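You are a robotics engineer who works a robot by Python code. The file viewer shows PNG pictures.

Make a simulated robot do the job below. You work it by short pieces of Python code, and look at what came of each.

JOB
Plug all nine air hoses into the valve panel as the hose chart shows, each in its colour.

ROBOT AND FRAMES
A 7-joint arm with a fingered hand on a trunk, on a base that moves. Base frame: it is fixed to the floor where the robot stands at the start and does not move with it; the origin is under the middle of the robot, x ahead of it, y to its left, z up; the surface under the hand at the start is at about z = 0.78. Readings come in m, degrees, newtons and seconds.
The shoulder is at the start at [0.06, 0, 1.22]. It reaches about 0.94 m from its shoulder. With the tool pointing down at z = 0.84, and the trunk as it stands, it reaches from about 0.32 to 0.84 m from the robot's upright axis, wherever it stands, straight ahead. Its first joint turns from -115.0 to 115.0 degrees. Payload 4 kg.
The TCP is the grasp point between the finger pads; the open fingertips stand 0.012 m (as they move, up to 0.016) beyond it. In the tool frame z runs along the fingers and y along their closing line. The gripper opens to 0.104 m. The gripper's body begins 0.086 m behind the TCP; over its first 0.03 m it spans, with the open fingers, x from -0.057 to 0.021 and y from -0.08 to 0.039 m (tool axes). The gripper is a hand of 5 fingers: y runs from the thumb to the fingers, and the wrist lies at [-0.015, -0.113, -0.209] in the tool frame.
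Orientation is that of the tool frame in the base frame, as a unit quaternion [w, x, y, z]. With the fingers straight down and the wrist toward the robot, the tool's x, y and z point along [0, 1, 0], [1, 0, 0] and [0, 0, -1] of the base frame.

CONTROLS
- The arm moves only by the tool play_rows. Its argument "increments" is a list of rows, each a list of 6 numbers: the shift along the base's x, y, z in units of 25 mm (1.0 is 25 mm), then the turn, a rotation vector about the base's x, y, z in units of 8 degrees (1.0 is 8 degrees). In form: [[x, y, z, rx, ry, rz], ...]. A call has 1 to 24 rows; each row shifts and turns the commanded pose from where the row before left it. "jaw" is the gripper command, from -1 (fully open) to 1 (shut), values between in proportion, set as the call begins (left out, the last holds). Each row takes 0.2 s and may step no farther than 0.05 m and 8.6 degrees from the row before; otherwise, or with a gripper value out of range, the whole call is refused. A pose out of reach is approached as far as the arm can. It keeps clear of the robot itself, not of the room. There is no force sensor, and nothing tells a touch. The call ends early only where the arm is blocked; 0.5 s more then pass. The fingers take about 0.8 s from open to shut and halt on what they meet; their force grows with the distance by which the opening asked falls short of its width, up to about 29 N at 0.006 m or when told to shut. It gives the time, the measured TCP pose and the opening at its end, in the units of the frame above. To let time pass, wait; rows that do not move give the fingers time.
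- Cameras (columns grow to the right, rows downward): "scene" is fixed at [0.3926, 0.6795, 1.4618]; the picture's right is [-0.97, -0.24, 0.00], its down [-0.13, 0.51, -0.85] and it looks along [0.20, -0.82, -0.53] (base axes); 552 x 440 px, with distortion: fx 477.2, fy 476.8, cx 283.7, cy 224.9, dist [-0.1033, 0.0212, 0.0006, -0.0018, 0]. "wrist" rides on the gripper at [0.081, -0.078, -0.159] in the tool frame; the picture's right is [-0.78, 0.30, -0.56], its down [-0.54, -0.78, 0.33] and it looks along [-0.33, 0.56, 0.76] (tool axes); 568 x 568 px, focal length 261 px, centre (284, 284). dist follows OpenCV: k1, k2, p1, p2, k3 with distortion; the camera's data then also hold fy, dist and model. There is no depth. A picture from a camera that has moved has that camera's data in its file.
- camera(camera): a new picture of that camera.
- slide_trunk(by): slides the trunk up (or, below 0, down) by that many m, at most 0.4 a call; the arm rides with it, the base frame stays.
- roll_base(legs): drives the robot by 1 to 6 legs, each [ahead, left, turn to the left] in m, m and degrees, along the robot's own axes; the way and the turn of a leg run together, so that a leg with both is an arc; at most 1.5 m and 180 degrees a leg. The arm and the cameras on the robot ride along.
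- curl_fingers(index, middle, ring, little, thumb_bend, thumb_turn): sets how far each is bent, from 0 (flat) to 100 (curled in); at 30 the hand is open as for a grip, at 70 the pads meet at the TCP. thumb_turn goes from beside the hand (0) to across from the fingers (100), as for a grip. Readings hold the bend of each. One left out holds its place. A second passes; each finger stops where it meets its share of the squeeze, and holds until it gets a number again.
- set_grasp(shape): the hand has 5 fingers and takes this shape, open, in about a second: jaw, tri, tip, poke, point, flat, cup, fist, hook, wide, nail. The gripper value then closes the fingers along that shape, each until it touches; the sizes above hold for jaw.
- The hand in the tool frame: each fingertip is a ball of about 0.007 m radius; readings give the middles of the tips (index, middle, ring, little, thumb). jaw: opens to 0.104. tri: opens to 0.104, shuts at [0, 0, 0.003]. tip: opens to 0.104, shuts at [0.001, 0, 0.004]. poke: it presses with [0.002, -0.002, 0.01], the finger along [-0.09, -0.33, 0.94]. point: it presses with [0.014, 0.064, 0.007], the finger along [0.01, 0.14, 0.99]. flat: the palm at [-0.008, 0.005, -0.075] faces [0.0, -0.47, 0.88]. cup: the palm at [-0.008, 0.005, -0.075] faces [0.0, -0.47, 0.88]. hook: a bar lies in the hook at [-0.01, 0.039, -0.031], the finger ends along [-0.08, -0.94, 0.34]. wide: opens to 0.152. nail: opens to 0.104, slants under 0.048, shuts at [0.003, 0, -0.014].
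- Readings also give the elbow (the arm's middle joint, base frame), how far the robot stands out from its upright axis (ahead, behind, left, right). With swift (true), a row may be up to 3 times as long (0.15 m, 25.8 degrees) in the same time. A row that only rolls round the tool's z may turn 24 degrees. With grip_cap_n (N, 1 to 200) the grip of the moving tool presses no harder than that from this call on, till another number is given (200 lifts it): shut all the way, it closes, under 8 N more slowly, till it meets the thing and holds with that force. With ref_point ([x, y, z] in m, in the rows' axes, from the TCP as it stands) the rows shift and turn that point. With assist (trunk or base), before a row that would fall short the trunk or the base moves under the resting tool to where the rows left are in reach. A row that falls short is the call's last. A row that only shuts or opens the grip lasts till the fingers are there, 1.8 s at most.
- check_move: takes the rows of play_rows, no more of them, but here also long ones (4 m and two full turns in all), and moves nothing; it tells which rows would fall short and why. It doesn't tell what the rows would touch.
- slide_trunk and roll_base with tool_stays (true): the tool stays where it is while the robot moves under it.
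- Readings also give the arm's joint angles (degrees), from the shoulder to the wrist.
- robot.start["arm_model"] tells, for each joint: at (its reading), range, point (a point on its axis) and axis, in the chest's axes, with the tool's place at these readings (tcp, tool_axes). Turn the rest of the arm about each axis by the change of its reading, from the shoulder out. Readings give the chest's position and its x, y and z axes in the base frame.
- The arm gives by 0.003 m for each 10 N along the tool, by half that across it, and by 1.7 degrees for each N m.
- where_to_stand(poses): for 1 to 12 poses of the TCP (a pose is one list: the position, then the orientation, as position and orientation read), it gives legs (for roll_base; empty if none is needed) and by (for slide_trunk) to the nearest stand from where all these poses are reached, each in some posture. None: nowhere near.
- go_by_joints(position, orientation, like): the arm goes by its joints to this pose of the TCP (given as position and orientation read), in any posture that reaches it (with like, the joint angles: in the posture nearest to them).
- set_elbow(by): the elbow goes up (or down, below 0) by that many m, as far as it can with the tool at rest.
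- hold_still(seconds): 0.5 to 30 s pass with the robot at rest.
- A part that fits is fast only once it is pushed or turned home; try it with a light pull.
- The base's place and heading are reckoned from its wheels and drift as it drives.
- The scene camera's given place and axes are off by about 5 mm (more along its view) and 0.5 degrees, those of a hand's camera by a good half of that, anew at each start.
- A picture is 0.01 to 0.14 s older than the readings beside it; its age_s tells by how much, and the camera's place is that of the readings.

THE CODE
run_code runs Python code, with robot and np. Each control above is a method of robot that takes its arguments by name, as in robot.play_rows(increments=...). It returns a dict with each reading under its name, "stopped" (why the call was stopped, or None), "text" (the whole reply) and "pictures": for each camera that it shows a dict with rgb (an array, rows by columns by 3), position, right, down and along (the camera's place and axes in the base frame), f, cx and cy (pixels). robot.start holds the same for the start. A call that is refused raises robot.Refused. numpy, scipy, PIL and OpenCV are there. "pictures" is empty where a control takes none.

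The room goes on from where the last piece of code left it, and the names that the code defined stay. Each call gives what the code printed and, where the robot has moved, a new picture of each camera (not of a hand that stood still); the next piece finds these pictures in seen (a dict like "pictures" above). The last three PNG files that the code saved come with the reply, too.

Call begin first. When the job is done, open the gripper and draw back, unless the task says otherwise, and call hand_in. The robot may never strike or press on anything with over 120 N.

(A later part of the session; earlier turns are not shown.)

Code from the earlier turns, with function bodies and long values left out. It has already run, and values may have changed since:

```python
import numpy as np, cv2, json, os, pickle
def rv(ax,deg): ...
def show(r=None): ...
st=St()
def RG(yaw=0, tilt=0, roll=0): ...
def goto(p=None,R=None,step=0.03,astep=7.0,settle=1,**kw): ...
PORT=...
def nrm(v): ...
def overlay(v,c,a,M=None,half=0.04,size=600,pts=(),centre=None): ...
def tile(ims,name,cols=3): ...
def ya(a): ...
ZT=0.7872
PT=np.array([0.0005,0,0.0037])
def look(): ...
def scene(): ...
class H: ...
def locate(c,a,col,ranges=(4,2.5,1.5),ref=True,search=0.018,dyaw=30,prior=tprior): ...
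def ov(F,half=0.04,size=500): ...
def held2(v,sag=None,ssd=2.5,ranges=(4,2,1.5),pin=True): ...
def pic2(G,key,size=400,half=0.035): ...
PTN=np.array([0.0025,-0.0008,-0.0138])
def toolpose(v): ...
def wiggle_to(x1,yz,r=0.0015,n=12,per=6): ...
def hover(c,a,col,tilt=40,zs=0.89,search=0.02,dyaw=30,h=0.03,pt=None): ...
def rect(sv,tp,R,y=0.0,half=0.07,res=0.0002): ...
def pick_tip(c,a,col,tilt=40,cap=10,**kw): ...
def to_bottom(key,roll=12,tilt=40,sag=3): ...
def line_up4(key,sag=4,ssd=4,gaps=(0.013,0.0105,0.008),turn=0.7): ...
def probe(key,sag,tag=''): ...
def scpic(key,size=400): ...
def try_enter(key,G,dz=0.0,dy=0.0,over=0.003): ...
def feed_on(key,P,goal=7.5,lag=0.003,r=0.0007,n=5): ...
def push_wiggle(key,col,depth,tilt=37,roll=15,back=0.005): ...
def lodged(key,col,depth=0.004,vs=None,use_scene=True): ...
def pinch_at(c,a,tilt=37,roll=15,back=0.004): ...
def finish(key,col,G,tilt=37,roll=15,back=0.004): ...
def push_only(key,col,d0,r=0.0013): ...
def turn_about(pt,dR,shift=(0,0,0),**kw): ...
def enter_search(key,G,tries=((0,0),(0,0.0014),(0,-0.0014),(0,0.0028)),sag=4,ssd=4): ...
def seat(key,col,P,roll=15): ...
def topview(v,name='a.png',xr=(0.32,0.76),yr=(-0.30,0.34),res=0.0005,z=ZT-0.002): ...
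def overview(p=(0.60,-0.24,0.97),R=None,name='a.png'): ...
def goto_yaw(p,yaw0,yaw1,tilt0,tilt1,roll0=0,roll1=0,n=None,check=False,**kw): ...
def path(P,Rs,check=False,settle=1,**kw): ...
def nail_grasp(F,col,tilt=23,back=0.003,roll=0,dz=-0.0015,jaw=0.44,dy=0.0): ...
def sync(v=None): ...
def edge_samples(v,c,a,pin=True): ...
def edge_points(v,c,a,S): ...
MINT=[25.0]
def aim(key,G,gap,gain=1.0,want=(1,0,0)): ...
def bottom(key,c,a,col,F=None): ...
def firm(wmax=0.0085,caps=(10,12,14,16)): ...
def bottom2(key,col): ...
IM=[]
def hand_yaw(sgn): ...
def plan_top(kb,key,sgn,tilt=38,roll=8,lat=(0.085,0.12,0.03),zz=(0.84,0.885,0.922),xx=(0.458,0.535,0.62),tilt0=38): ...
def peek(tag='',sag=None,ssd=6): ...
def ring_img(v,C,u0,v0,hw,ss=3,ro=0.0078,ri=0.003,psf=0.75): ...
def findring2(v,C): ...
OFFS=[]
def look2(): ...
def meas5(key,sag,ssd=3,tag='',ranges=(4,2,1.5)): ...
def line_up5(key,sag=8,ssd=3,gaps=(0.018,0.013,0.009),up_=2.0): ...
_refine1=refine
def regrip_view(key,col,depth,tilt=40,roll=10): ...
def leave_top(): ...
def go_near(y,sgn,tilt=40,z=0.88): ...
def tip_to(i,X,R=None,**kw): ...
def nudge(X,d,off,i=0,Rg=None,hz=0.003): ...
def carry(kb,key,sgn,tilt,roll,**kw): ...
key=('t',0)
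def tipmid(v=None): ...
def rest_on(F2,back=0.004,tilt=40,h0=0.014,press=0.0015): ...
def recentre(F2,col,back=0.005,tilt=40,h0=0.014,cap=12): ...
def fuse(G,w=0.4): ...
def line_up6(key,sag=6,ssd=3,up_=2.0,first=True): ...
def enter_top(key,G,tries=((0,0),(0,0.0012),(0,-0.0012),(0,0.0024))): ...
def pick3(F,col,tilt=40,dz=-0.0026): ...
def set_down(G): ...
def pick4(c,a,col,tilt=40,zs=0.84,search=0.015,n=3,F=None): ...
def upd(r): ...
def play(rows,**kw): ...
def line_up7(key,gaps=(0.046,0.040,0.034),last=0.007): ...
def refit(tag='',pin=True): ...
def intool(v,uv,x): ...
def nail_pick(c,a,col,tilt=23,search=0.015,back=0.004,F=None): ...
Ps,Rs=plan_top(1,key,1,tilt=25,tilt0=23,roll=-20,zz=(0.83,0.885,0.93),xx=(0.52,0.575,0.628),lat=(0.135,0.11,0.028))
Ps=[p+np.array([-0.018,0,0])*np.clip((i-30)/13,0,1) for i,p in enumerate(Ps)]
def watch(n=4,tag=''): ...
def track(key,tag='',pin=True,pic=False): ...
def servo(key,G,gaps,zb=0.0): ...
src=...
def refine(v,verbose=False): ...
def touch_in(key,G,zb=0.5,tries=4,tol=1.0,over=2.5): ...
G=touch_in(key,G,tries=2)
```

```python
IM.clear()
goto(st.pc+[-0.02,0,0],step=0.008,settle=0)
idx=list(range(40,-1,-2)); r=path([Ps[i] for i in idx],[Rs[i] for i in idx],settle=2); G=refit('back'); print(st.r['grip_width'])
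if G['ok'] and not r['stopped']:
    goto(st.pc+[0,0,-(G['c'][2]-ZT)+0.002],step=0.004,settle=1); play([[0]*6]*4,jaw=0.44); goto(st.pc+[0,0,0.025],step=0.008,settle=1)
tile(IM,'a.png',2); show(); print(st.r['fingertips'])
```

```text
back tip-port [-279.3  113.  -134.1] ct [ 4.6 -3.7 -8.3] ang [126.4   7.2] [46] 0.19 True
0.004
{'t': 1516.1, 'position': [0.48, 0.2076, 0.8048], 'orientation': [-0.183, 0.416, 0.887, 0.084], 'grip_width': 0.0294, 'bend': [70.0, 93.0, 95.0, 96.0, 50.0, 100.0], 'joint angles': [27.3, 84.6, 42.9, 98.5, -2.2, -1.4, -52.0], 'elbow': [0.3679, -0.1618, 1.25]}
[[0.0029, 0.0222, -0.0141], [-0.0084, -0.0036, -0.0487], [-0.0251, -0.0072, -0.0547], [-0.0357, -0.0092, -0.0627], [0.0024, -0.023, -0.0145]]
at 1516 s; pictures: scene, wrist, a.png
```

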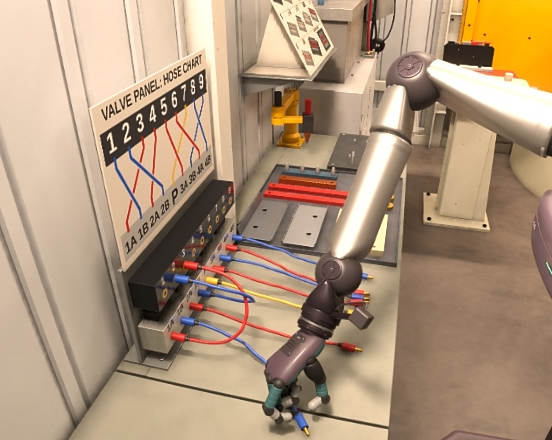

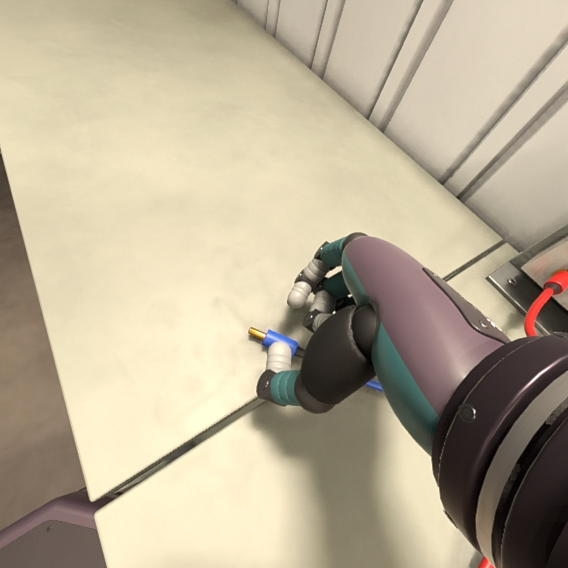

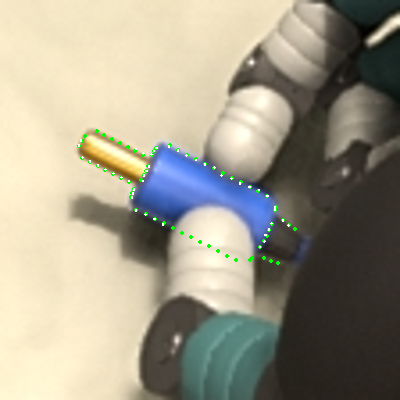

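```python
src=open('lib22.py').read().replace('dy=0.0):','dy=0.0,cap=200):').replace('grip_cap_n=200','grip_cap_n=cap')
open('lib46.py','w').write(src); exec(src)
src='''
def nail_pick(c,a,col,tilt=23,search=0.015,back=0.004,cap=200,dz=-0.0015):
    a=nrm(a); Rg=RG(ya(a)[0],tilt)
    goto(np.array(c)-0.016*a+[0,0,0.028]-Rg@PTN,Rg,step=0.015,settle=3,jaw=0.44)
    F=locate(c,a,col,search=search); IM.append(ov(F,size=400))
    if not F['ok']: return None
    F['off']=F['off']*[1,1,0]; G=nail_grasp(F,col,tilt,back=back,cap=cap,dz=dz)
    return G if G['ok'] else None
def inhand():
    v=look(); H.tm=(v['tips'][0]+v['tips'][4])/2; G=held2(v,None,ranges=(8,5,3,1.5)); G['ok']=G['n'][0]>=36 and G['rms']<0.3
    if G['ok']: H.ct,H.at=G['ct'],G['at']
    upv=nrm(np.cross(G['at'],[0,1,0]))*-1; G['above']=(H.tm-G['ct'])@upv*1e3
    G['s']='(y%.1f p%.1f ab%.1f%s)'%(np.degrees(np.arcsin(-G['at'][1])),G['sag'],G['above'],'' if G['ok'] else ' ??'); return G
def shake(tag,n=3):
    p0,R0=st.pc.copy(),st.Rc.copy(); out=[inhand()['s']]
    for i in range(n):
        for dp,da in (([0.03,0,0.022],-25),([0,0,0],0)):
            goto(p0+dp,rv([0,0,1],da)@R0,step=0.008,astep=5,settle=1); G=inhand(); out.append(G['s'])
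            if not G['ok']: break
        if not G['ok']: break
    t=np.array(st.r['fingertips'])[[0,4]]*1e3; print(tag,' '.join(out),t.round(1).tolist(),st.r['w_raw']); return G
'''
open('lib47.py','w').write(src); exec(src)
IM.clear()
G=nail_pick([0.480,0.209,ZT],rv([0,0,1],127)@np.array([1.,0,0]),'B',cap=5)
if G is not None:
    for cap in (5,8,12,20):
        play([[0]*6]*2,grip_cap_n=cap); G=shake('cap %d'%cap,2)
        if not G['ok']: break
tile(IM,'a.png',3)
```

```text
locate 0.81 [0.4806 0.2022 0.7872] [126.2   0.2] [46] 0.21 off [-1.3  0.3  0.9]
grasp: touch [ 1.2 -0.2  2. ] w 0.009 ct [  7.4  -5.  -15.2] ang [122.8  -2. ] [34] 0.34 tips [  4.7   6.7 -12.4] [  2.2 -17.6 -14.7] True
cap 5 (y3.2 p-0.5 ab0.2) (y3.2 p1.0 ab0.2) (y3.1 p-0.4 ab-0.0) (y3.2 p2.1 ab-0.3) (y1.1 p0.6 ab-0.1) [[4.4, 6.2, -13.1], [2.7, -17.7, -14.7]] 0.0082
cap 8 (y2.6 p0.1 ab0.1) (y2.7 p1.3 ab0.1) (y2.7 p0.2 ab0.0) (y2.8 p1.6 ab0.2) (y2.7 p0.4 ab0.1) [[3.7, 6.8, -12.7], [2.0, -16.9, -14.7]] 0.0076
cap 12 (y2.9 p0.5 ab-0.5) (y3.0 p1.3 ab-0.5) (y2.5 p0.2 ab-0.7) (y4.0 p1.7 ab-0.4) (y3.7 p0.4 ab-0.4) [[4.6, 5.3, -13.2], [2.0, -16.9, -14.7]] 0.0073
cap 20 (y4.3 p1.6 ab0.4) (y5.8 p2.4 ab0.7) (y4.1 p3.7 ab0.5) (y3.8 p3.9 ab-0.5) (y2.4 p4.3 ab-0.4) [[6.2, 6.0, -12.3], [4.1, -14.8, -14.9]] 0.0048
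at 1552 s; pictures: scene, wrist, a.png
```

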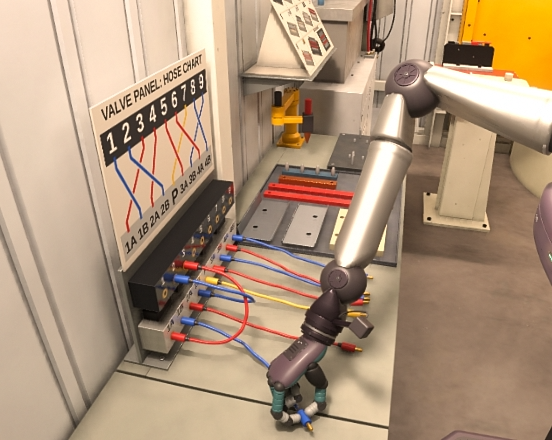

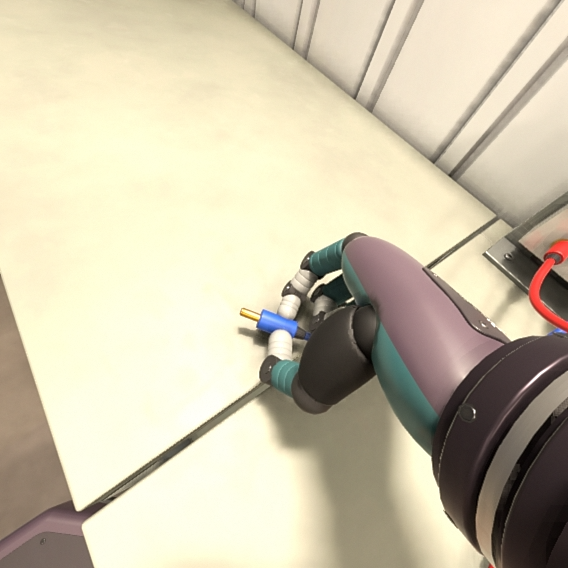

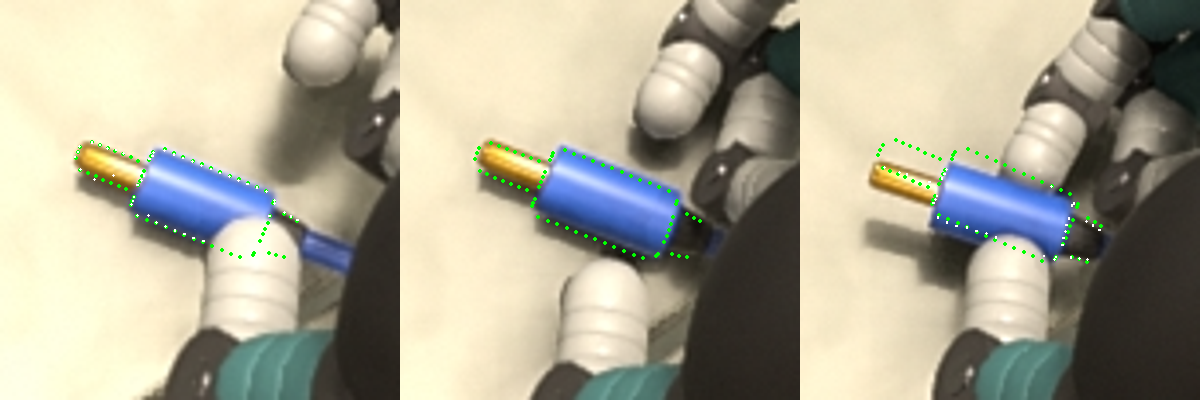

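```python
src='''
def lay(G):
    goto(st.pc+[0,0,-(G['c'][2]-ZT)+0.001],step=0.004,settle=1); play([[0]*6]*4,jaw=0.44); goto(st.pc+[0,0,0.025],step=0.008,settle=0)
def carry2(kb,key,sgn,roll,tilt=23,tilt0=23,**kw):
    G=inhand(); print('start',G['s'])
    if not G['ok']: return None
    H.at0=H.at.copy()
    Ps,Rs=plan_top(kb,key,sgn,tilt=tilt,tilt0=tilt0,roll=roll,**kw)
    Ps=[p+np.array([-0.020,0,0])*np.clip((i-30)/13,0,1) for i,p in enumerate(Ps)]; H.plan=(Ps,Rs)
    t=path(Ps,Rs,check=True)
    if not t.startswith('every'): print(t[:400]); return None
    for a_,b_ in ((0,12),(12,23),(23,34),(34,44)):
        r=path(Ps[a_:b_],Rs[a_:b_],settle=2); G=inhand(); print('q%d'%b_,G['s'],G['n'],r['joint angles'])
        if r['stopped'] or not G['ok']: IM.append(ov(G,size=400)); return None
    IM.append(ov(G,size=400)); return G
'''
open('lib48.py','w').write(src); exec(src)
IM.clear(); lay(G)
G=nail_pick([G['c'][0],G['c'][1],ZT],G['a']*[1,1,0],'B',cap=8)
if G is not None:
    G=carry2(1,key,1,-10,zz=(0.83,0.885,0.93),xx=(0.52,0.575,0.628),lat=(0.135,0.11,0.028))
tile(IM,'a.png',4)
```

```text
locate 0.92 [0.4808 0.2034 0.7873] [126.1   0.2] [55] 0.22 off [-0.3  0.7  1.3]
grasp: touch [ 0.5 -0.4  3. ] w 0.0092 ct [  6.7  -1.3 -12.7] ang [126.4   0.6] [53] 0.19 tips [  3.   11.5 -14.1] [  3.3 -14.4 -14.9] True
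start (y0.4 p0.8 ab0.4)
q12 (y-0.3 p1.3 ab0.5) [57] [20.5, 83.5, 40.8, 103.7, 11.1, -33.6, -32.4]
q23 (y2.6 p7.3 ab0.5) [57] [15.2, 75.8, 46.2, 103.8, 40.5, -54.0, -24.9]
q34 (y0.7 p20.5 ab1.2) [57] [8.6, 74.8, 50.2, 91.6, 63.1, -75.6, -17.9]
q44 (y0.8 p20.2 ab0.1 ??) [0] [-1.2, 81.7, 49.7, 66.4, 76.7, -92.5, -16.0]
at 1577 s; pictures: scene, wrist, a.png
```

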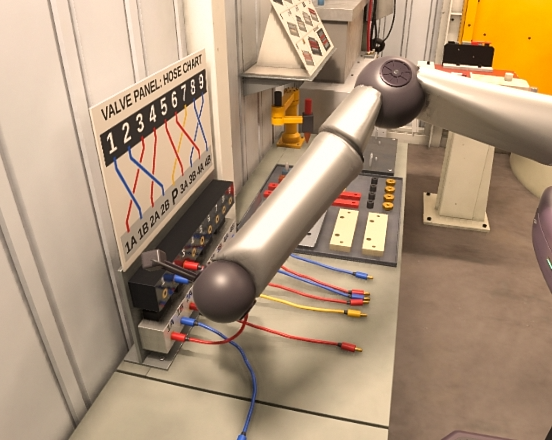

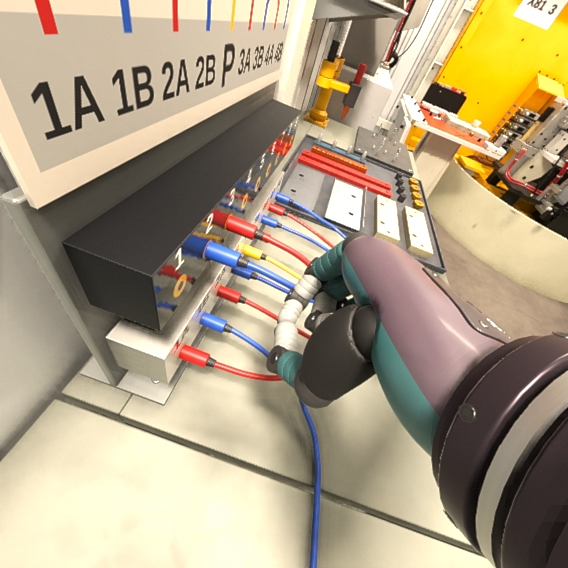

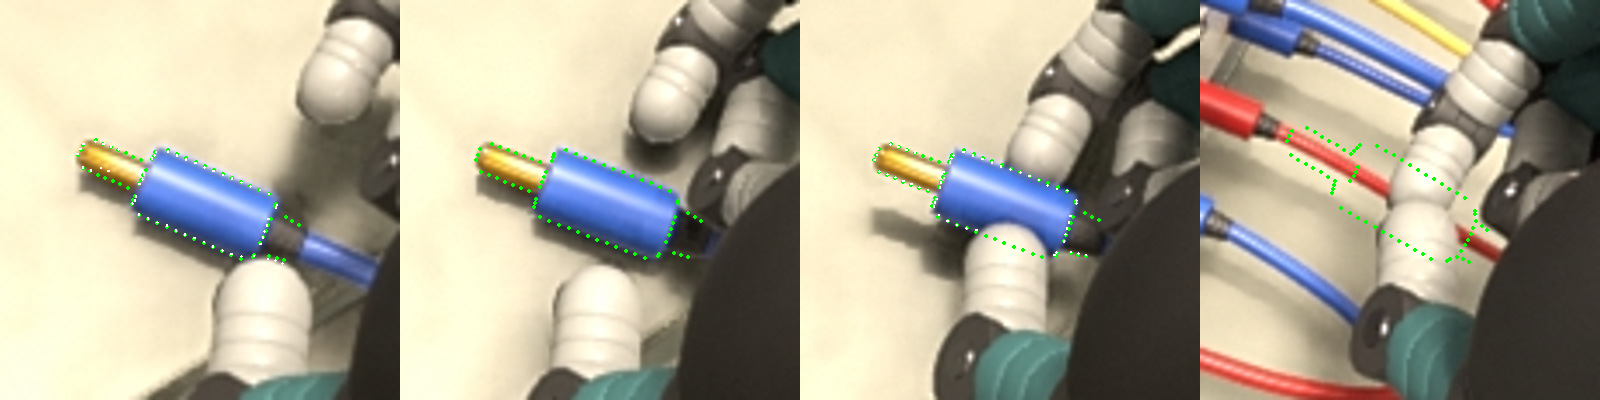

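```python
IM.clear()
play([[0]*6]*2,jaw=0.44)
goto([0.60,0.16,0.97],RG(0,23),step=0.015,settle=0)
goto_yaw([0.56,0.22,0.92],0,90,23,23,settle=2); show()
v=look(); topview(v,'b.png',xr=(0.42,0.74),yr=(0.05,0.40))
```

```text
{'t': 1584.2, 'position': [0.5584, 0.2199, 0.92], 'orientation': [-0.143, 0.693, 0.693, 0.14], 'grip_width': 0.0285, 'bend': [70.0, 93.0, 95.0, 96.0, 50.0, 100.0], 'joint angles': [22.1, 70.2, 50.4, 106.2, 37.3, -31.7, -47.3], 'elbow': [0.3651, -0.1257, 1.3434]}
at 1584 s; pictures: scene, wrist, b.png
```

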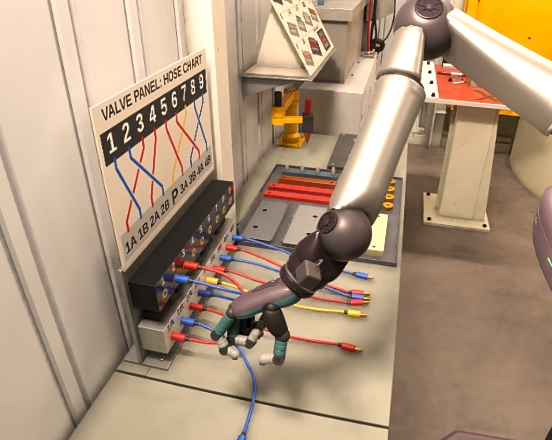

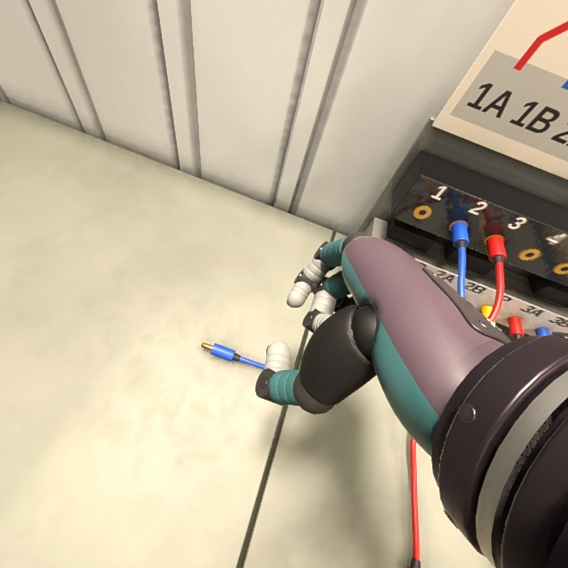

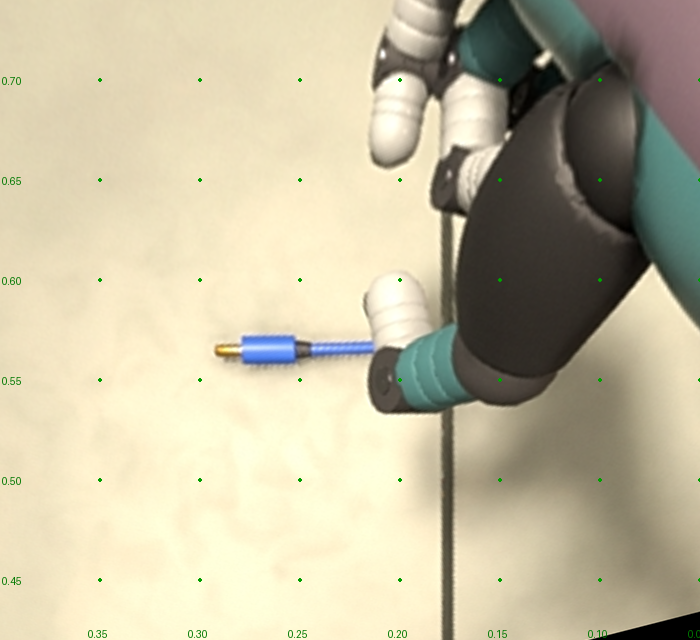

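```python
src='''
def sep(): t=np.array(st.r['fingertips']); return np.linalg.norm(t[0]-t[4])*1e3
def tighten(cap=13,goal=23.2):
    for c_ in (cap,cap+1,cap+2,cap+4):
        play([[0]*6]*3,jaw=1,grip_cap_n=c_); print(' cap',c_,'sep %.1f'%sep(),st.r['w_raw'])
        if sep()<goal: break
    G=inhand(); print(' ',G['s'],(np.array(st.r['fingertips'])[[0,4]]*1e3).round(1).tolist()); return G
'''
open('lib49.py','w').write(src); exec(src)
IM.clear()
G=nail_pick([0.565,0.266,ZT],rv([0,0,1],91)@np.array([1.,0,0]),'B',cap=7)
if G is not None: G=tighten(); IM.append(ov(G,size=400))
tile(IM,'a.png',4); show()
```

```text
locate 0.91 [0.5652 0.2648 0.7872] [90.4  0.2] [58] 0.23 off [-0.4 -0.7  0.9]
grasp: touch [0.1 0.3 2.5] w 0.0092 ct [  6.   -5.3 -15.1] ang [88.6 -1.6] [38] 0.34 tips [  4.    6.3 -13. ] [  2.2 -17.9 -15.7] True
 cap 13 sep 24.1 0.0055
 cap 14 sep 24.1 0.006
 cap 15 sep 24.4 0.0064
 cap 17 sep 24.4 0.0058
  (y5.1 p0.9 ab0.1) [[5.5, 7.2, -12.6], [2.2, -16.8, -15.6]]
{'t': 1596.5, 'position': [0.5653, 0.2657, 0.7865], 'orientation': [-0.143, 0.691, 0.695, 0.139], 'grip_width': 0.0069, 'bend': [75.0, 100.0, 100.0, 100.0, 50.0, 100.0], 'joint angles': [14.3, 91.0, 48.0, 91.2, 23.9, -35.5, -44.4], 'elbow': [0.3957, -0.0886, 1.2116]}
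at 1597 s; pictures: scene, wrist, a.png
```

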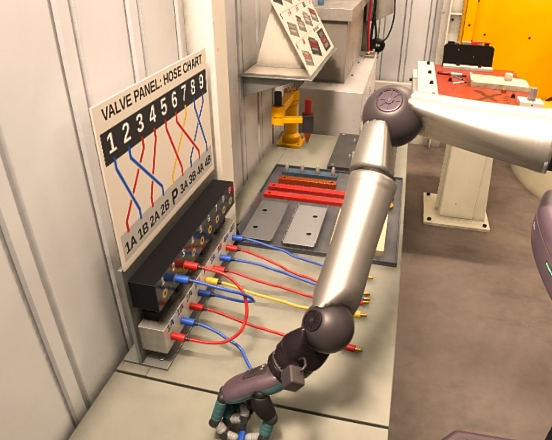

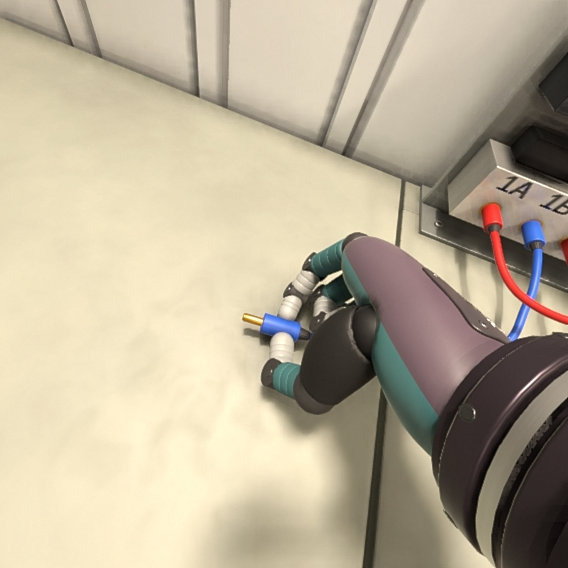

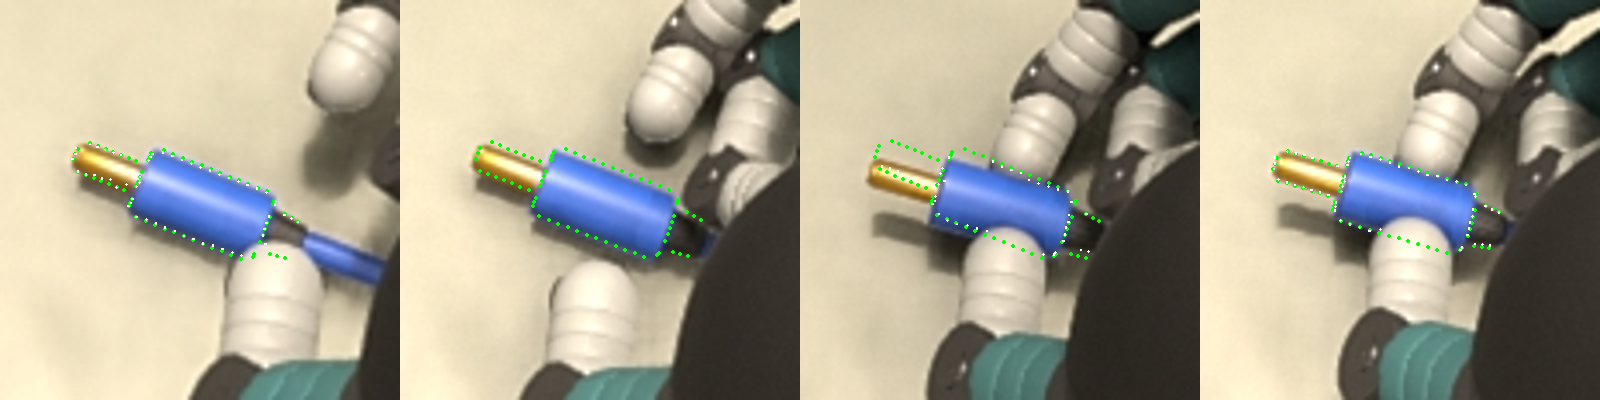

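```python
src=open('lib48.py').read().replace("((0,12),(12,23),(23,34),(34,44))","((0,12),(12,22),(22,30),(30,37),(37,44))").replace("if r['stopped'] or not G['ok']:","if r['stopped'] or not G['ok'] or abs(G['sag'])>11 or abs(G['above'])>2.5:").replace("G['n'],r['joint angles']","G['n'],'sep %.1f'%sep(),r['joint angles']")
open('lib48.py','w').write(src); exec(src)
IM.clear()
G=carry2(1,key,1,-10,zz=(0.835,0.885,0.925),xx=(0.578,0.60,0.63),lat=(0.16,0.12,0.03))
tile(IM,'a.png',4)
```

```text
start (y5.3 p1.1 ab0.1)
q12 (y5.0 p1.3 ab0.7) [58] sep 24.4 [14.7, 87.0, 52.2, 96.5, 34.9, -54.6, -34.6]
q22 (y1.4 p2.4 ab1.1) [55] sep 23.7 [14.1, 83.0, 56.8, 96.5, 48.0, -69.3, -27.0]
q30 (y1.9 p5.8 ab1.2) [58] sep 23.7 [12.3, 80.5, 59.5, 91.9, 58.2, -81.4, -21.0]
q37 (y5.0 p5.8 ab1.1) [57] sep 23.1 [7.8, 81.4, 59.7, 81.7, 66.0, -92.4, -16.5]
q44 (y4.8 p6.5 ab0.8) [54] sep 23.1 [1.0, 85.0, 58.8, 63.8, 71.5, -100.7, -16.6]
at 1608 s; pictures: scene, wrist, a.png
```

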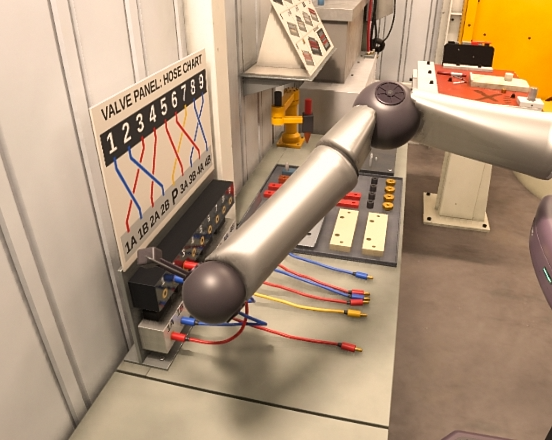

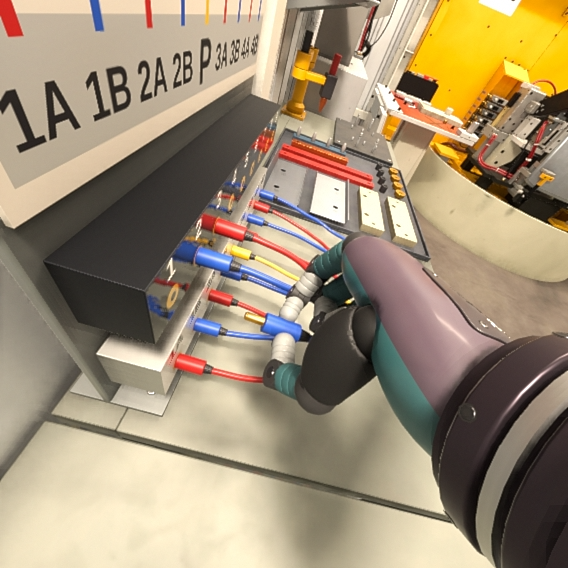

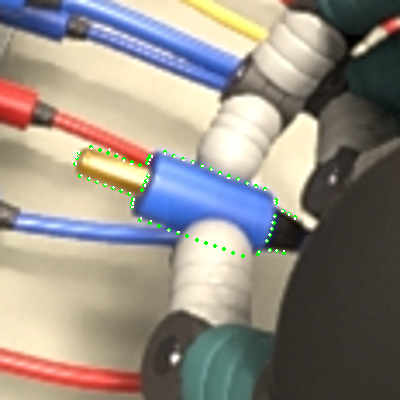

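```python
IM.clear(); OFFS.clear(); MINT[0]=19.5
G=track(key,'start')
aim(key,G,0.040,1.0,rv([0,1,0],-3.5)@np.array([1.,0,0])); G=track(key,'aimed')
G=servo(key,G,(32,18,8),zb=0.2); IM.append(pic2(G,key))
if G['ok']: G=touch_in(key,G,zb=0.2,tries=1,tol=0.8,over=3.2); print(G.get('in'))
tile(IM,'a.png',2)
```

```text
start tip [-48.5  -0.5   2.9] ang [0.6 6.6] [56] 0.22 rings 5 off [ 0.5 -0.2  0.8] ct [  5.   -4.4 -12.4] tx [4.2 1. ]
aimed tip [-40.1   0.7   0.1] ang [0.6 5.4] [53] 0.19 rings 0 off [0.5 0.4 0.7] ct [  4.9  -4.3 -12.1] tx [4.2 1. ]
gap 32 tip [-31.9   0.3   1. ] ang [1.5 6.5] [55] 0.2 rings 0 off [0.6 0.2 0.6] ct [  5.1  -4.4 -12.5] tx [4.2 1. ]
gap 18 tip [-17.6  -2.    0.1] ang [-1.7  6.4] [54] 0.22 rings 0 off [0.5 0.  0.8] ct [  5.5  -4.2 -11.9] tx [4.2 1.3]
gap 8 tip [-7.9  0.   0.4] ang [-1.9  6.8] [55] 0.22 rings 0 off [0.5 0.  0.7] ct [  5.6  -4.3 -12.1] tx [4.2 1.3]
gap 3 tip [-2.9 -0.2  0.1] ang [-2.1  6.5] [56] 0.24 rings 0 off [ 0.5 -0.1  0.8] ct [  5.6  -4.2 -12.1] tx [3.7 1.3]
touch tip [2.9 0.1 0.9] ang [-1.4  8.7] [35] 0.19 rings 0 off [0.4 0.1 0.9] ct [  5.4  -4.1 -11.7] tx [3.7 1.3]
True
at 1617 s; pictures: scene, wrist, a.png
```

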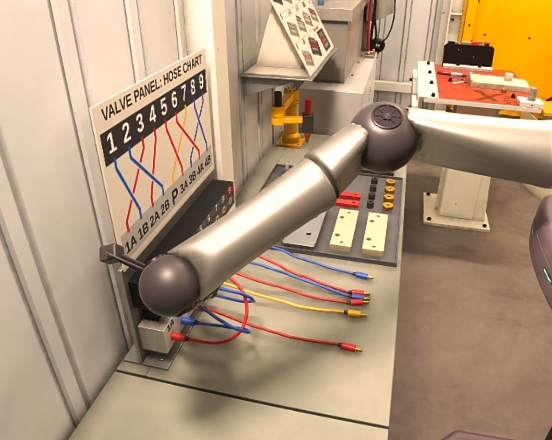

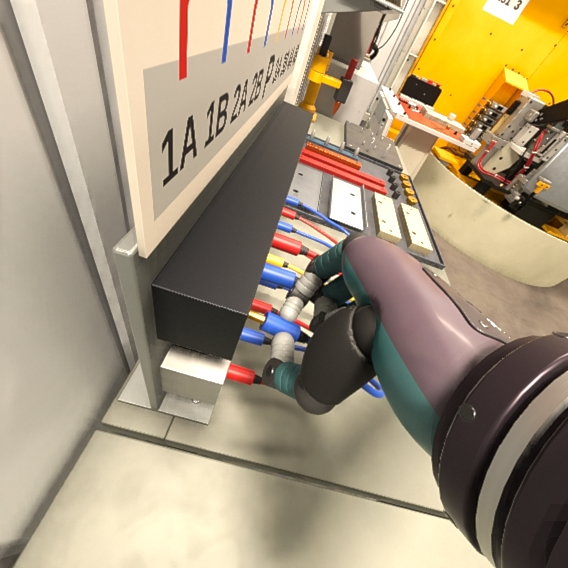

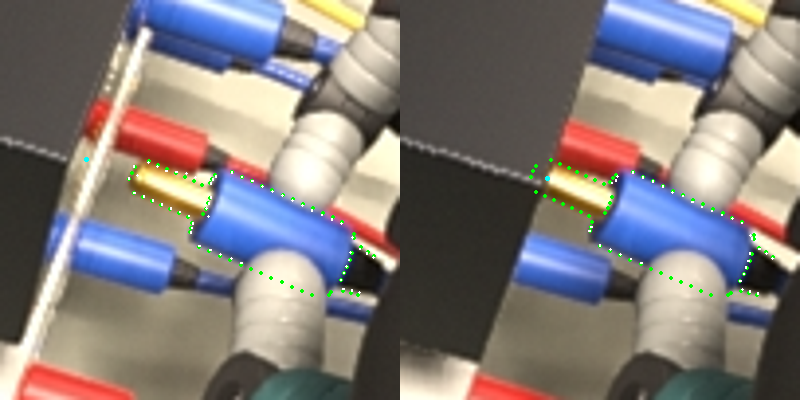

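```python
src='''
def feed2(key,G,goal=7.0,n=6,lag=0.003,r=0.0007):
    G=track(key,'in',pin=False) if G is None else G
    e=G['c']-PORT[key]; x0=st.pc[0]-G['d'][0]*1e-3; y_=st.pc[1]-e[1]*0.8; z_=st.pc[2]-e[2]*0.85; last=G['d'][0]; H.ins=[x0,y_,z_]
    goto([st.pc[0]+0.0015,y_,z_],step=0.0008,settle=2); G=track(key,'level',pin=False); last=G['d'][0]
    for i in range(n):
        if last>=goal or not G['ok']: break
        wiggle_to(max(st.pc[0]+0.0007,x0+last*1e-3+lag),(y_,z_),r=r,n=7); G=track(key,'feed',pin=False)
        if G['d'][0]<last+0.4 and i>1: break
        last=G['d'][0]
    IM.append(pic2(G,key)); return G
'''
open('lib50.py','w').write(src); exec(src)
IM.clear()
G=feed2(key,G,goal=7.5)
tile(IM,'a.png',2)
```

```text
level tip [ 2.9 -2.9 -4.5] ang [-3.  -3.9] [36] 0.25 rings 0 off [0.3 0.1 0.4] ct [  3.3  -2.5 -10.3] tx [4.9 0.9]
feed tip [4.3 0.3 1.5] ang [2.8 8.2] [35] 0.17 rings 0 off [0.1 0.2 0.3] ct [  3.8  -2.9 -10.7] tx [3.6 1.4]
feed tip [5.4 0.1 1.1] ang [-0.   4.2] [35] 0.19 rings 0 off [-0.3  0.5  0.5] ct [  4.1  -3.5 -12. ] tx [ 3.6 -0.1]
feed tip [5.8 0.7 1.8] ang [0.8 6.1] [35] 0.18 rings 0 off [-0.8  0.8  0.3] ct [  4.   -3.4 -12.1] tx [ 3.6 -0.1]
feed tip [6.5 0.9 2.1] ang [0.7 7. ] [36] 0.18 rings 0 off [-1.1  1.1  0.4] ct [  4.2  -3.4 -11.8] tx [3.6 1.8]
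feed tip [6.8 0.4 1.6] ang [-0.6  5.5] [36] 0.17 rings 0 off [-1.5  1.2  0.4] ct [  4.1  -3.4 -12. ] tx [3.6 1.8]
at 1627 s; pictures: scene, wrist, a.png
```

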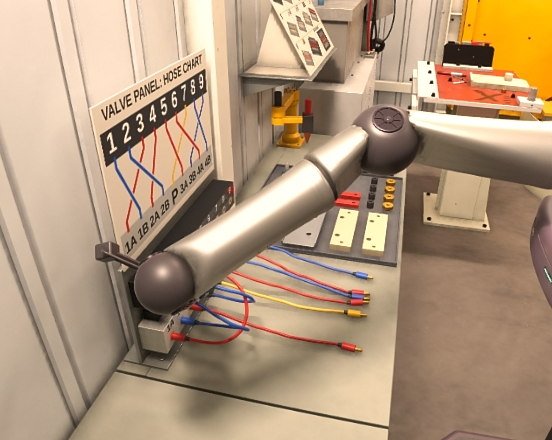

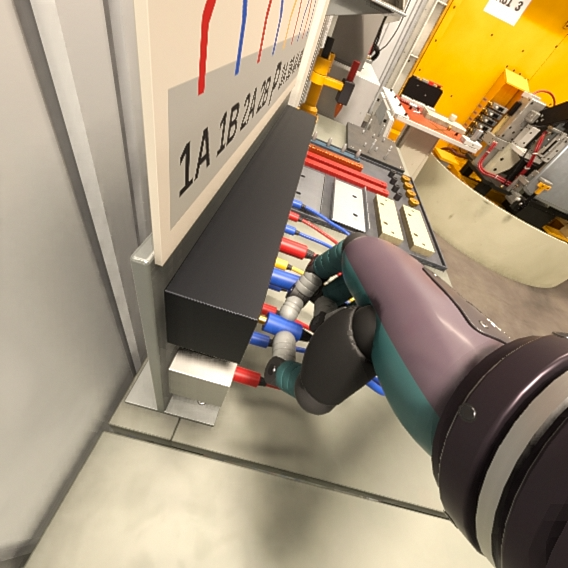

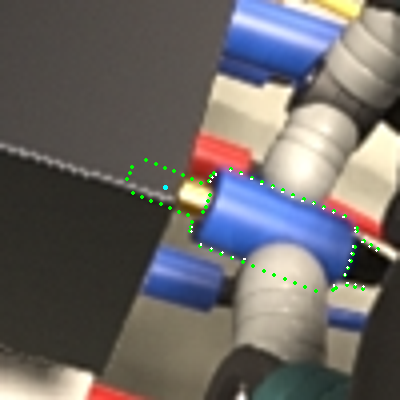

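```python
src='''
def to_tip(key,col,depth,tilt=40,roll=4,jaw=0.62):
    goto(st.pc+[-0.001,0,0],step=0.002,settle=0); play([[0]*6]*4,jaw=jaw)
    goto(st.pc-st.Rc[:,2]*0.018+[-0.003,0,0],step=0.005,settle=0)
    Rg=RG(0,tilt,roll); goto(PORT[key]+[-0.065,0,0.055],Rg,step=0.012,astep=5,settle=0)
    upd(robot.set_grasp(shape='tip')); play([[0]*6]*3,jaw=0.56)
    X=PORT[key]+[depth*1e-3-0.027-0.008,0,0]-Rg@PT
    goto(X-Rg[:,2]*0.022,Rg,step=0.01,settle=3); G=lodged(key,col,max(0.002,depth*1e-3))
    if G['n'][0]>=26 and G['depth']>2:
        goto(X,Rg,step=0.004,settle=3); G=lodged(key,col,G['depth']*1e-3)
    IM.extend([ov(G,0.03,400),overlay(G['sv'],G['c'],G['a'],half=0.035,size=400)])
    G['ok']=G['n'][0]>=26 and G['depth']>2.0 and G['rms']<0.33
    return G
'''
open('lib51.py','w').write(src); exec(src)
IM.clear()
G=to_tip(key,'B',6.8,tilt=38,roll=-3)
tile(IM,'a.png',2); show()
```

```text
lodged depth 7.1 [-3.9  2.7] [39] 0.26 [0.3 0.3 0.5 0.8 1.3 0.1] (-0.1, 0.18)
lodged depth 7.1 [-3.1  3.3] [44] 0.28 [0.2 0.3 0.5 0.8 1.3 0.1] (-0.7, 0.22)
{'t': 1639.6, 'position': [0.7112, 0.115, 0.9391], 'orientation': [0.026, 0.946, 0.008, 0.323], 'grip_width': 0.0215, 'bend': [60.0, 93.0, 95.0, 96.0, 61.0, 100.0], 'joint angles': [4.4, 82.0, 56.3, 70.3, 62.3, -88.1, -6.0], 'elbow': [0.4081, -0.0258, 1.257]}
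at 1640 s; pictures: scene, wrist, a.png
```

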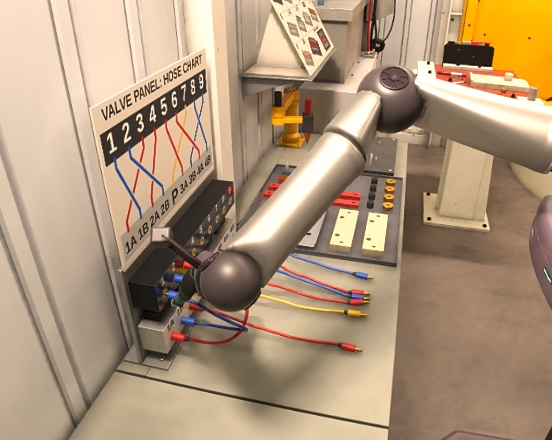

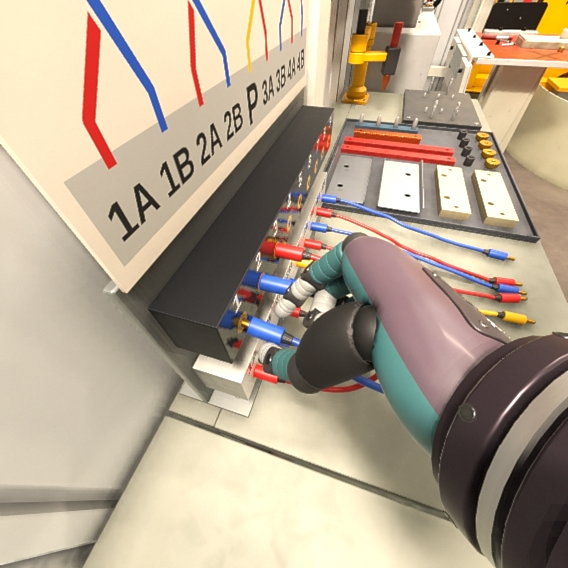

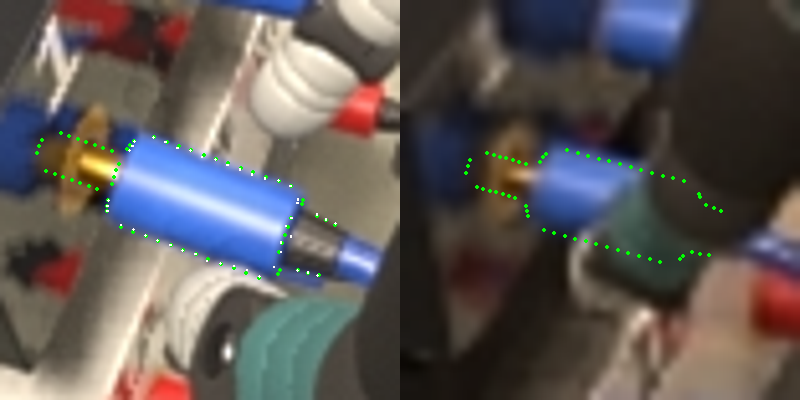

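```python
IM.clear()
print(finish(key,'B',G,tilt=40,roll=-3))
tile(IM,'a.png',2)
```

```text
pinch err [-0.   0.1  0.3]
levelled depth 7.8 ang [3.1 2.7] [33] rms 0.26 rings 4 off [ 0.9 -0.3  1.2] ct [2.8 1.3 7.6] w 0.0055
push 12.3 depth 9.2 ang [3.3 1.9] [33] rms 0.27 rings 4 off [-1.3 -1.1 -0.3] ct [3.2 0.7 5.5] w 0.0055
push 15.7 depth 11.2 ang [3.  1.3] [32] rms 0.30 rings 4 off [-2.1 -0.7 -0.3] ct [3.  0.7 5.1] w 0.0056
push 19.7 depth 14.8 ang [2.2 1.5] [31] rms 0.28 rings 4 off [-2.9 -0.4  0.5] ct [2.8 0.8 5.7] w 0.0056
pull: depth 14.7 ang [2.9 0.8] [30] rms 0.29 rings 4 tool-cmd [ 2.8 -0.3  0.3] ct [4.1 0.7 6.4] w 0.0054
free: depth 14.9 ang [-0.6  0.9] [43] rms 0.23 rings 4 tool-cmd [ 1.8 -1.9  0. ] ct [ 7.4 -0.3 30.2] w 0.0258
True
at 1658 s; pictures: scene, wrist, a.png
```

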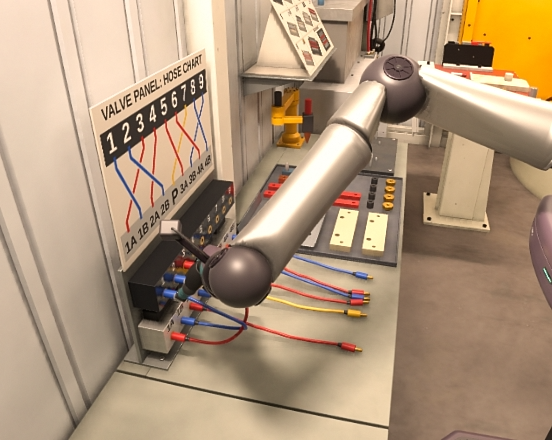

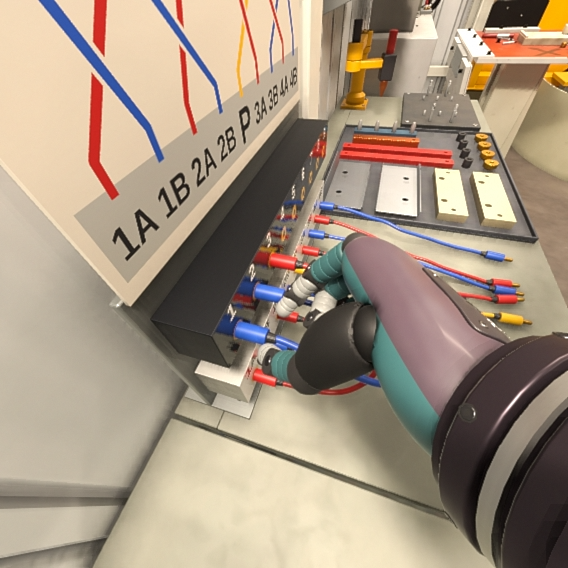

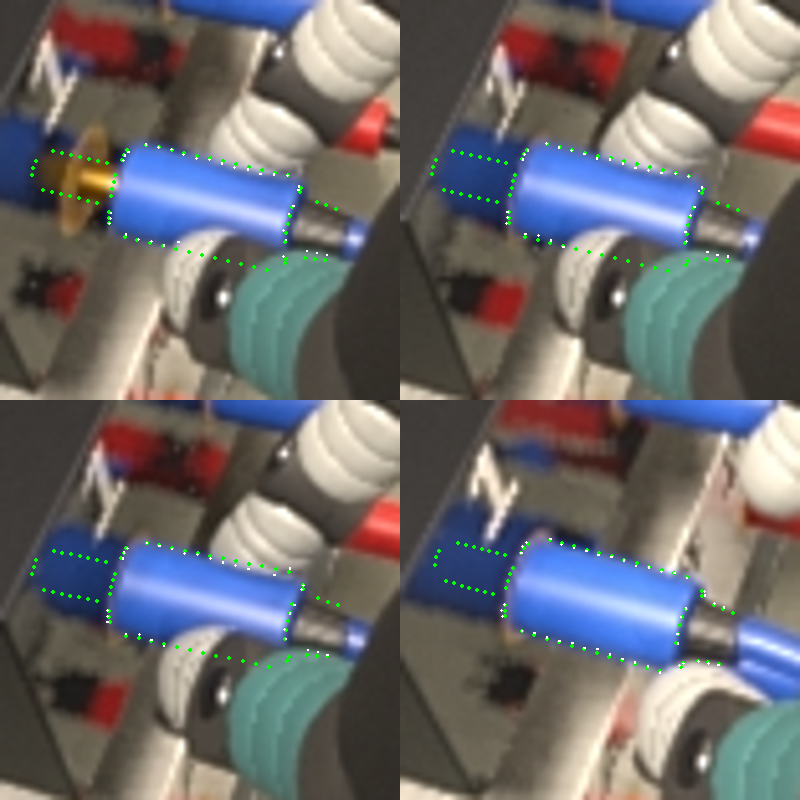

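```python
src='''
def tighten(cap=16):
    play([[0]*6]*3,jaw=1,grip_cap_n=cap-3); play([[0]*6]*3,jaw=1,grip_cap_n=cap)
    G=inhand(); print(' tight',G['s'],'sep %.1f'%sep(),st.r['w_raw'],(np.array(st.r['fingertips'])[[0,4]]*1e3).round(1).tolist()); return G
def nail_ready(y,sgn):
    leave_top(); upd(robot.set_grasp(shape='nail')); play([[0]*6]*2,jaw=0.44); go_near(y,sgn,23,z=0.86)
'''
open('lib52.py','w').write(src); exec(src)
IM.clear(); key=('t',3)
nail_ready(0.02,-1)
G=nail_pick([0.428,0.018,ZT],rv([0,0,1],175)@np.array([1.,0,0]),'R',cap=7)
if G is not None: G=tighten(17); IM.append(ov(G,size=400))
tile(IM,'a.png',4); show()
```

```text
{'t': 1670.7, 'position': [0.4506, 0.0204, 0.8606], 'orientation': [-0.199, -0.001, 0.98, 0.0], 'grip_width': 0.029, 'bend': [71.0, 93.0, 95.0, 96.0, 50.0, 100.0], 'joint angles': [47.8, 86.4, 58.2, 84.5, 146.3, -63.7, 106.6], 'elbow': [0.2939, -0.2617, 1.2287]}
(array([0.6, 0.4, 0.6]), array([ 0.02, -0.04,  0.11]))
locate 0.94 [0.4288 0.0188 0.7872] [172.4   0.2] [58] 0.22 off [ 0.4 -0.1  0.6]
grasp: touch [-0.5  0.6  1.9] w 0.0098 ct [  6.1  -2.  -13.5] ang [179.7   0. ] [53] 0.23 tips [  3.1  11.6 -13.8] [  2.6 -14.7 -14.7] True
 tight (y6.4 p-0.5 ab-1.2) sep 25.2 0.0072 [[2.4, 10.4, -13.0], [2.6, -14.7, -14.7]]
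{'t': 1680.3, 'position': [0.4282, 0.019, 0.7878], 'orientation': [-0.201, 0.063, 0.977, 0.014], 'grip_width': 0.0077, 'bend': [74.0, 100.0, 100.0, 100.0, 50.0, 100.0], 'joint angles': [51.2, 92.9, 54.3, 86.0, 142.7, -54.5, 108.6], 'elbow': [0.2794, -0.2727, 1.1788]}
at 1680 s; pictures: scene, wrist, a.png
```

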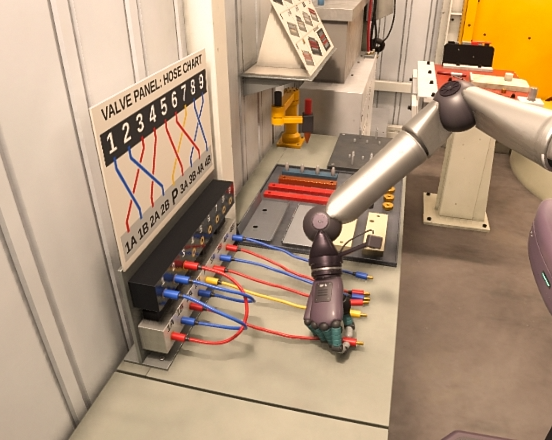

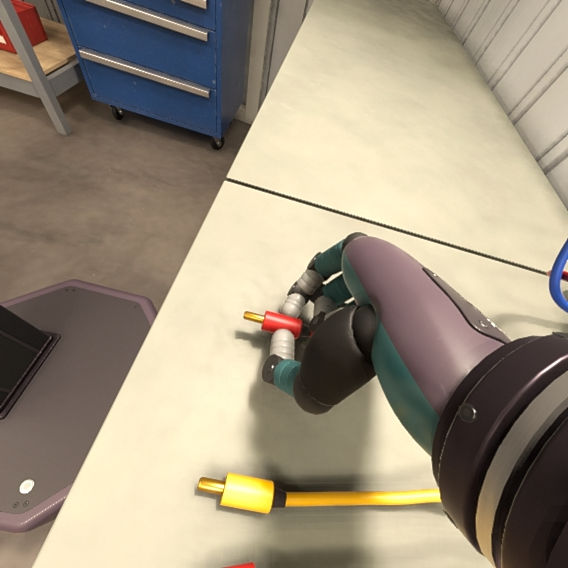

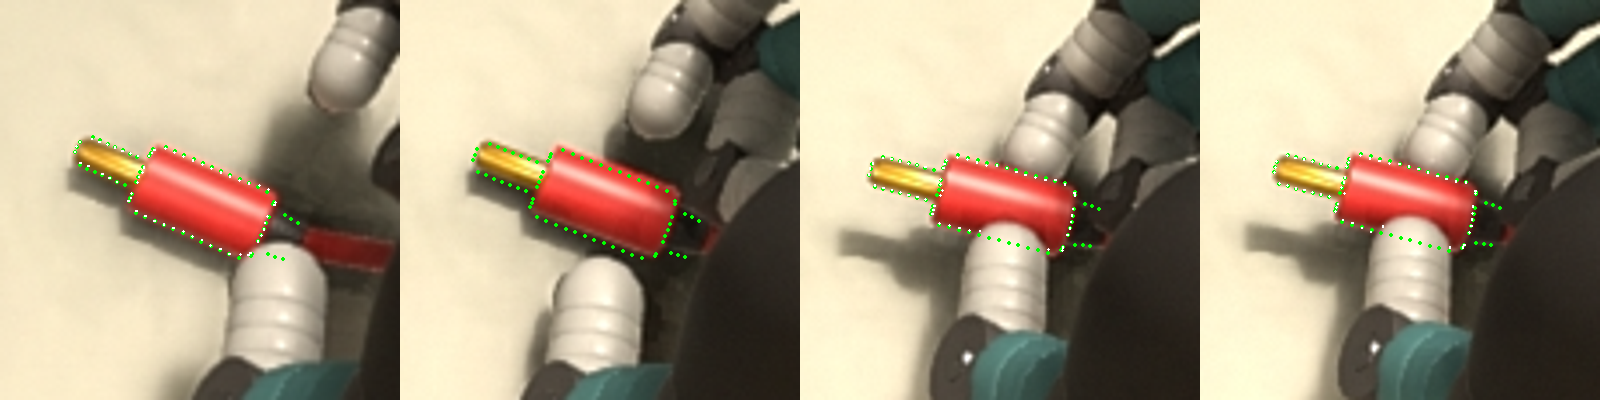

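```python
src='''
def snug(cap=17,goal=0.0066):
    for c_ in range(cap,27,2):
        play([[0]*6]*3,jaw=1,grip_cap_n=c_); w=[st.r['w_raw']]
        for i in range(2): play([[0]*6]); w.append(st.r['w_raw'])
        print('  cap',c_,'sep %.1f'%sep(),w)
        if np.mean(w)<=goal: break
    H.cap=c_; G=inhand(); print(' snug',G['s']); return G
'''
open('lib53.py','w').write(src); exec(src)
IM.clear()
G=snug(19)
if G['ok']: G=carry2(2,key,-1,30,zz=(0.835,0.885,0.93),xx=(0.458,0.53,0.61),lat=(0.075,0.105,0.045))
tile(IM,'a.png',4)
```

```text
cap 19 sep 24.0 [0.0078, 0.0078, 0.0078]
  cap 21 sep 25.0 [0.0078, 0.0078, 0.0078]
  cap 23 sep 23.6 [0.0072, 0.0072, 0.0072]
  cap 25 sep 23.9 [0.0067, 0.0067, 0.0067]
 snug (y5.3 p0.2 ab-1.1)
start (y5.2 p0.1 ab-1.0)
q12 (y5.1 p2.4 ab-0.5) [58] sep 23.9 [36.3, 90.6, 55.8, 68.5, 134.9, -88.8, 76.2]
q22 (y5.8 p3.2 ab-1.0) [56] sep 23.0 [23.8, 85.2, 53.2, 62.4, 119.2, -103.1, 42.2]
q30 (y5.8 p4.9 ab0.3) [54] sep 22.4 [21.8, 76.8, 52.9, 72.4, 103.8, -95.5, 20.7]
q37 (y5.1 p5.3 ab0.1) [55] sep 22.4 [28.8, 71.4, 55.9, 84.8, 91.7, -76.8, 3.0]
q44 (y5.2 p5.6 ab0.4) [58] sep 22.4 [35.6, 73.9, 61.6, 83.9, 91.0, -61.1, -24.4]
at 1697 s; pictures: scene, wrist, a.png
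```

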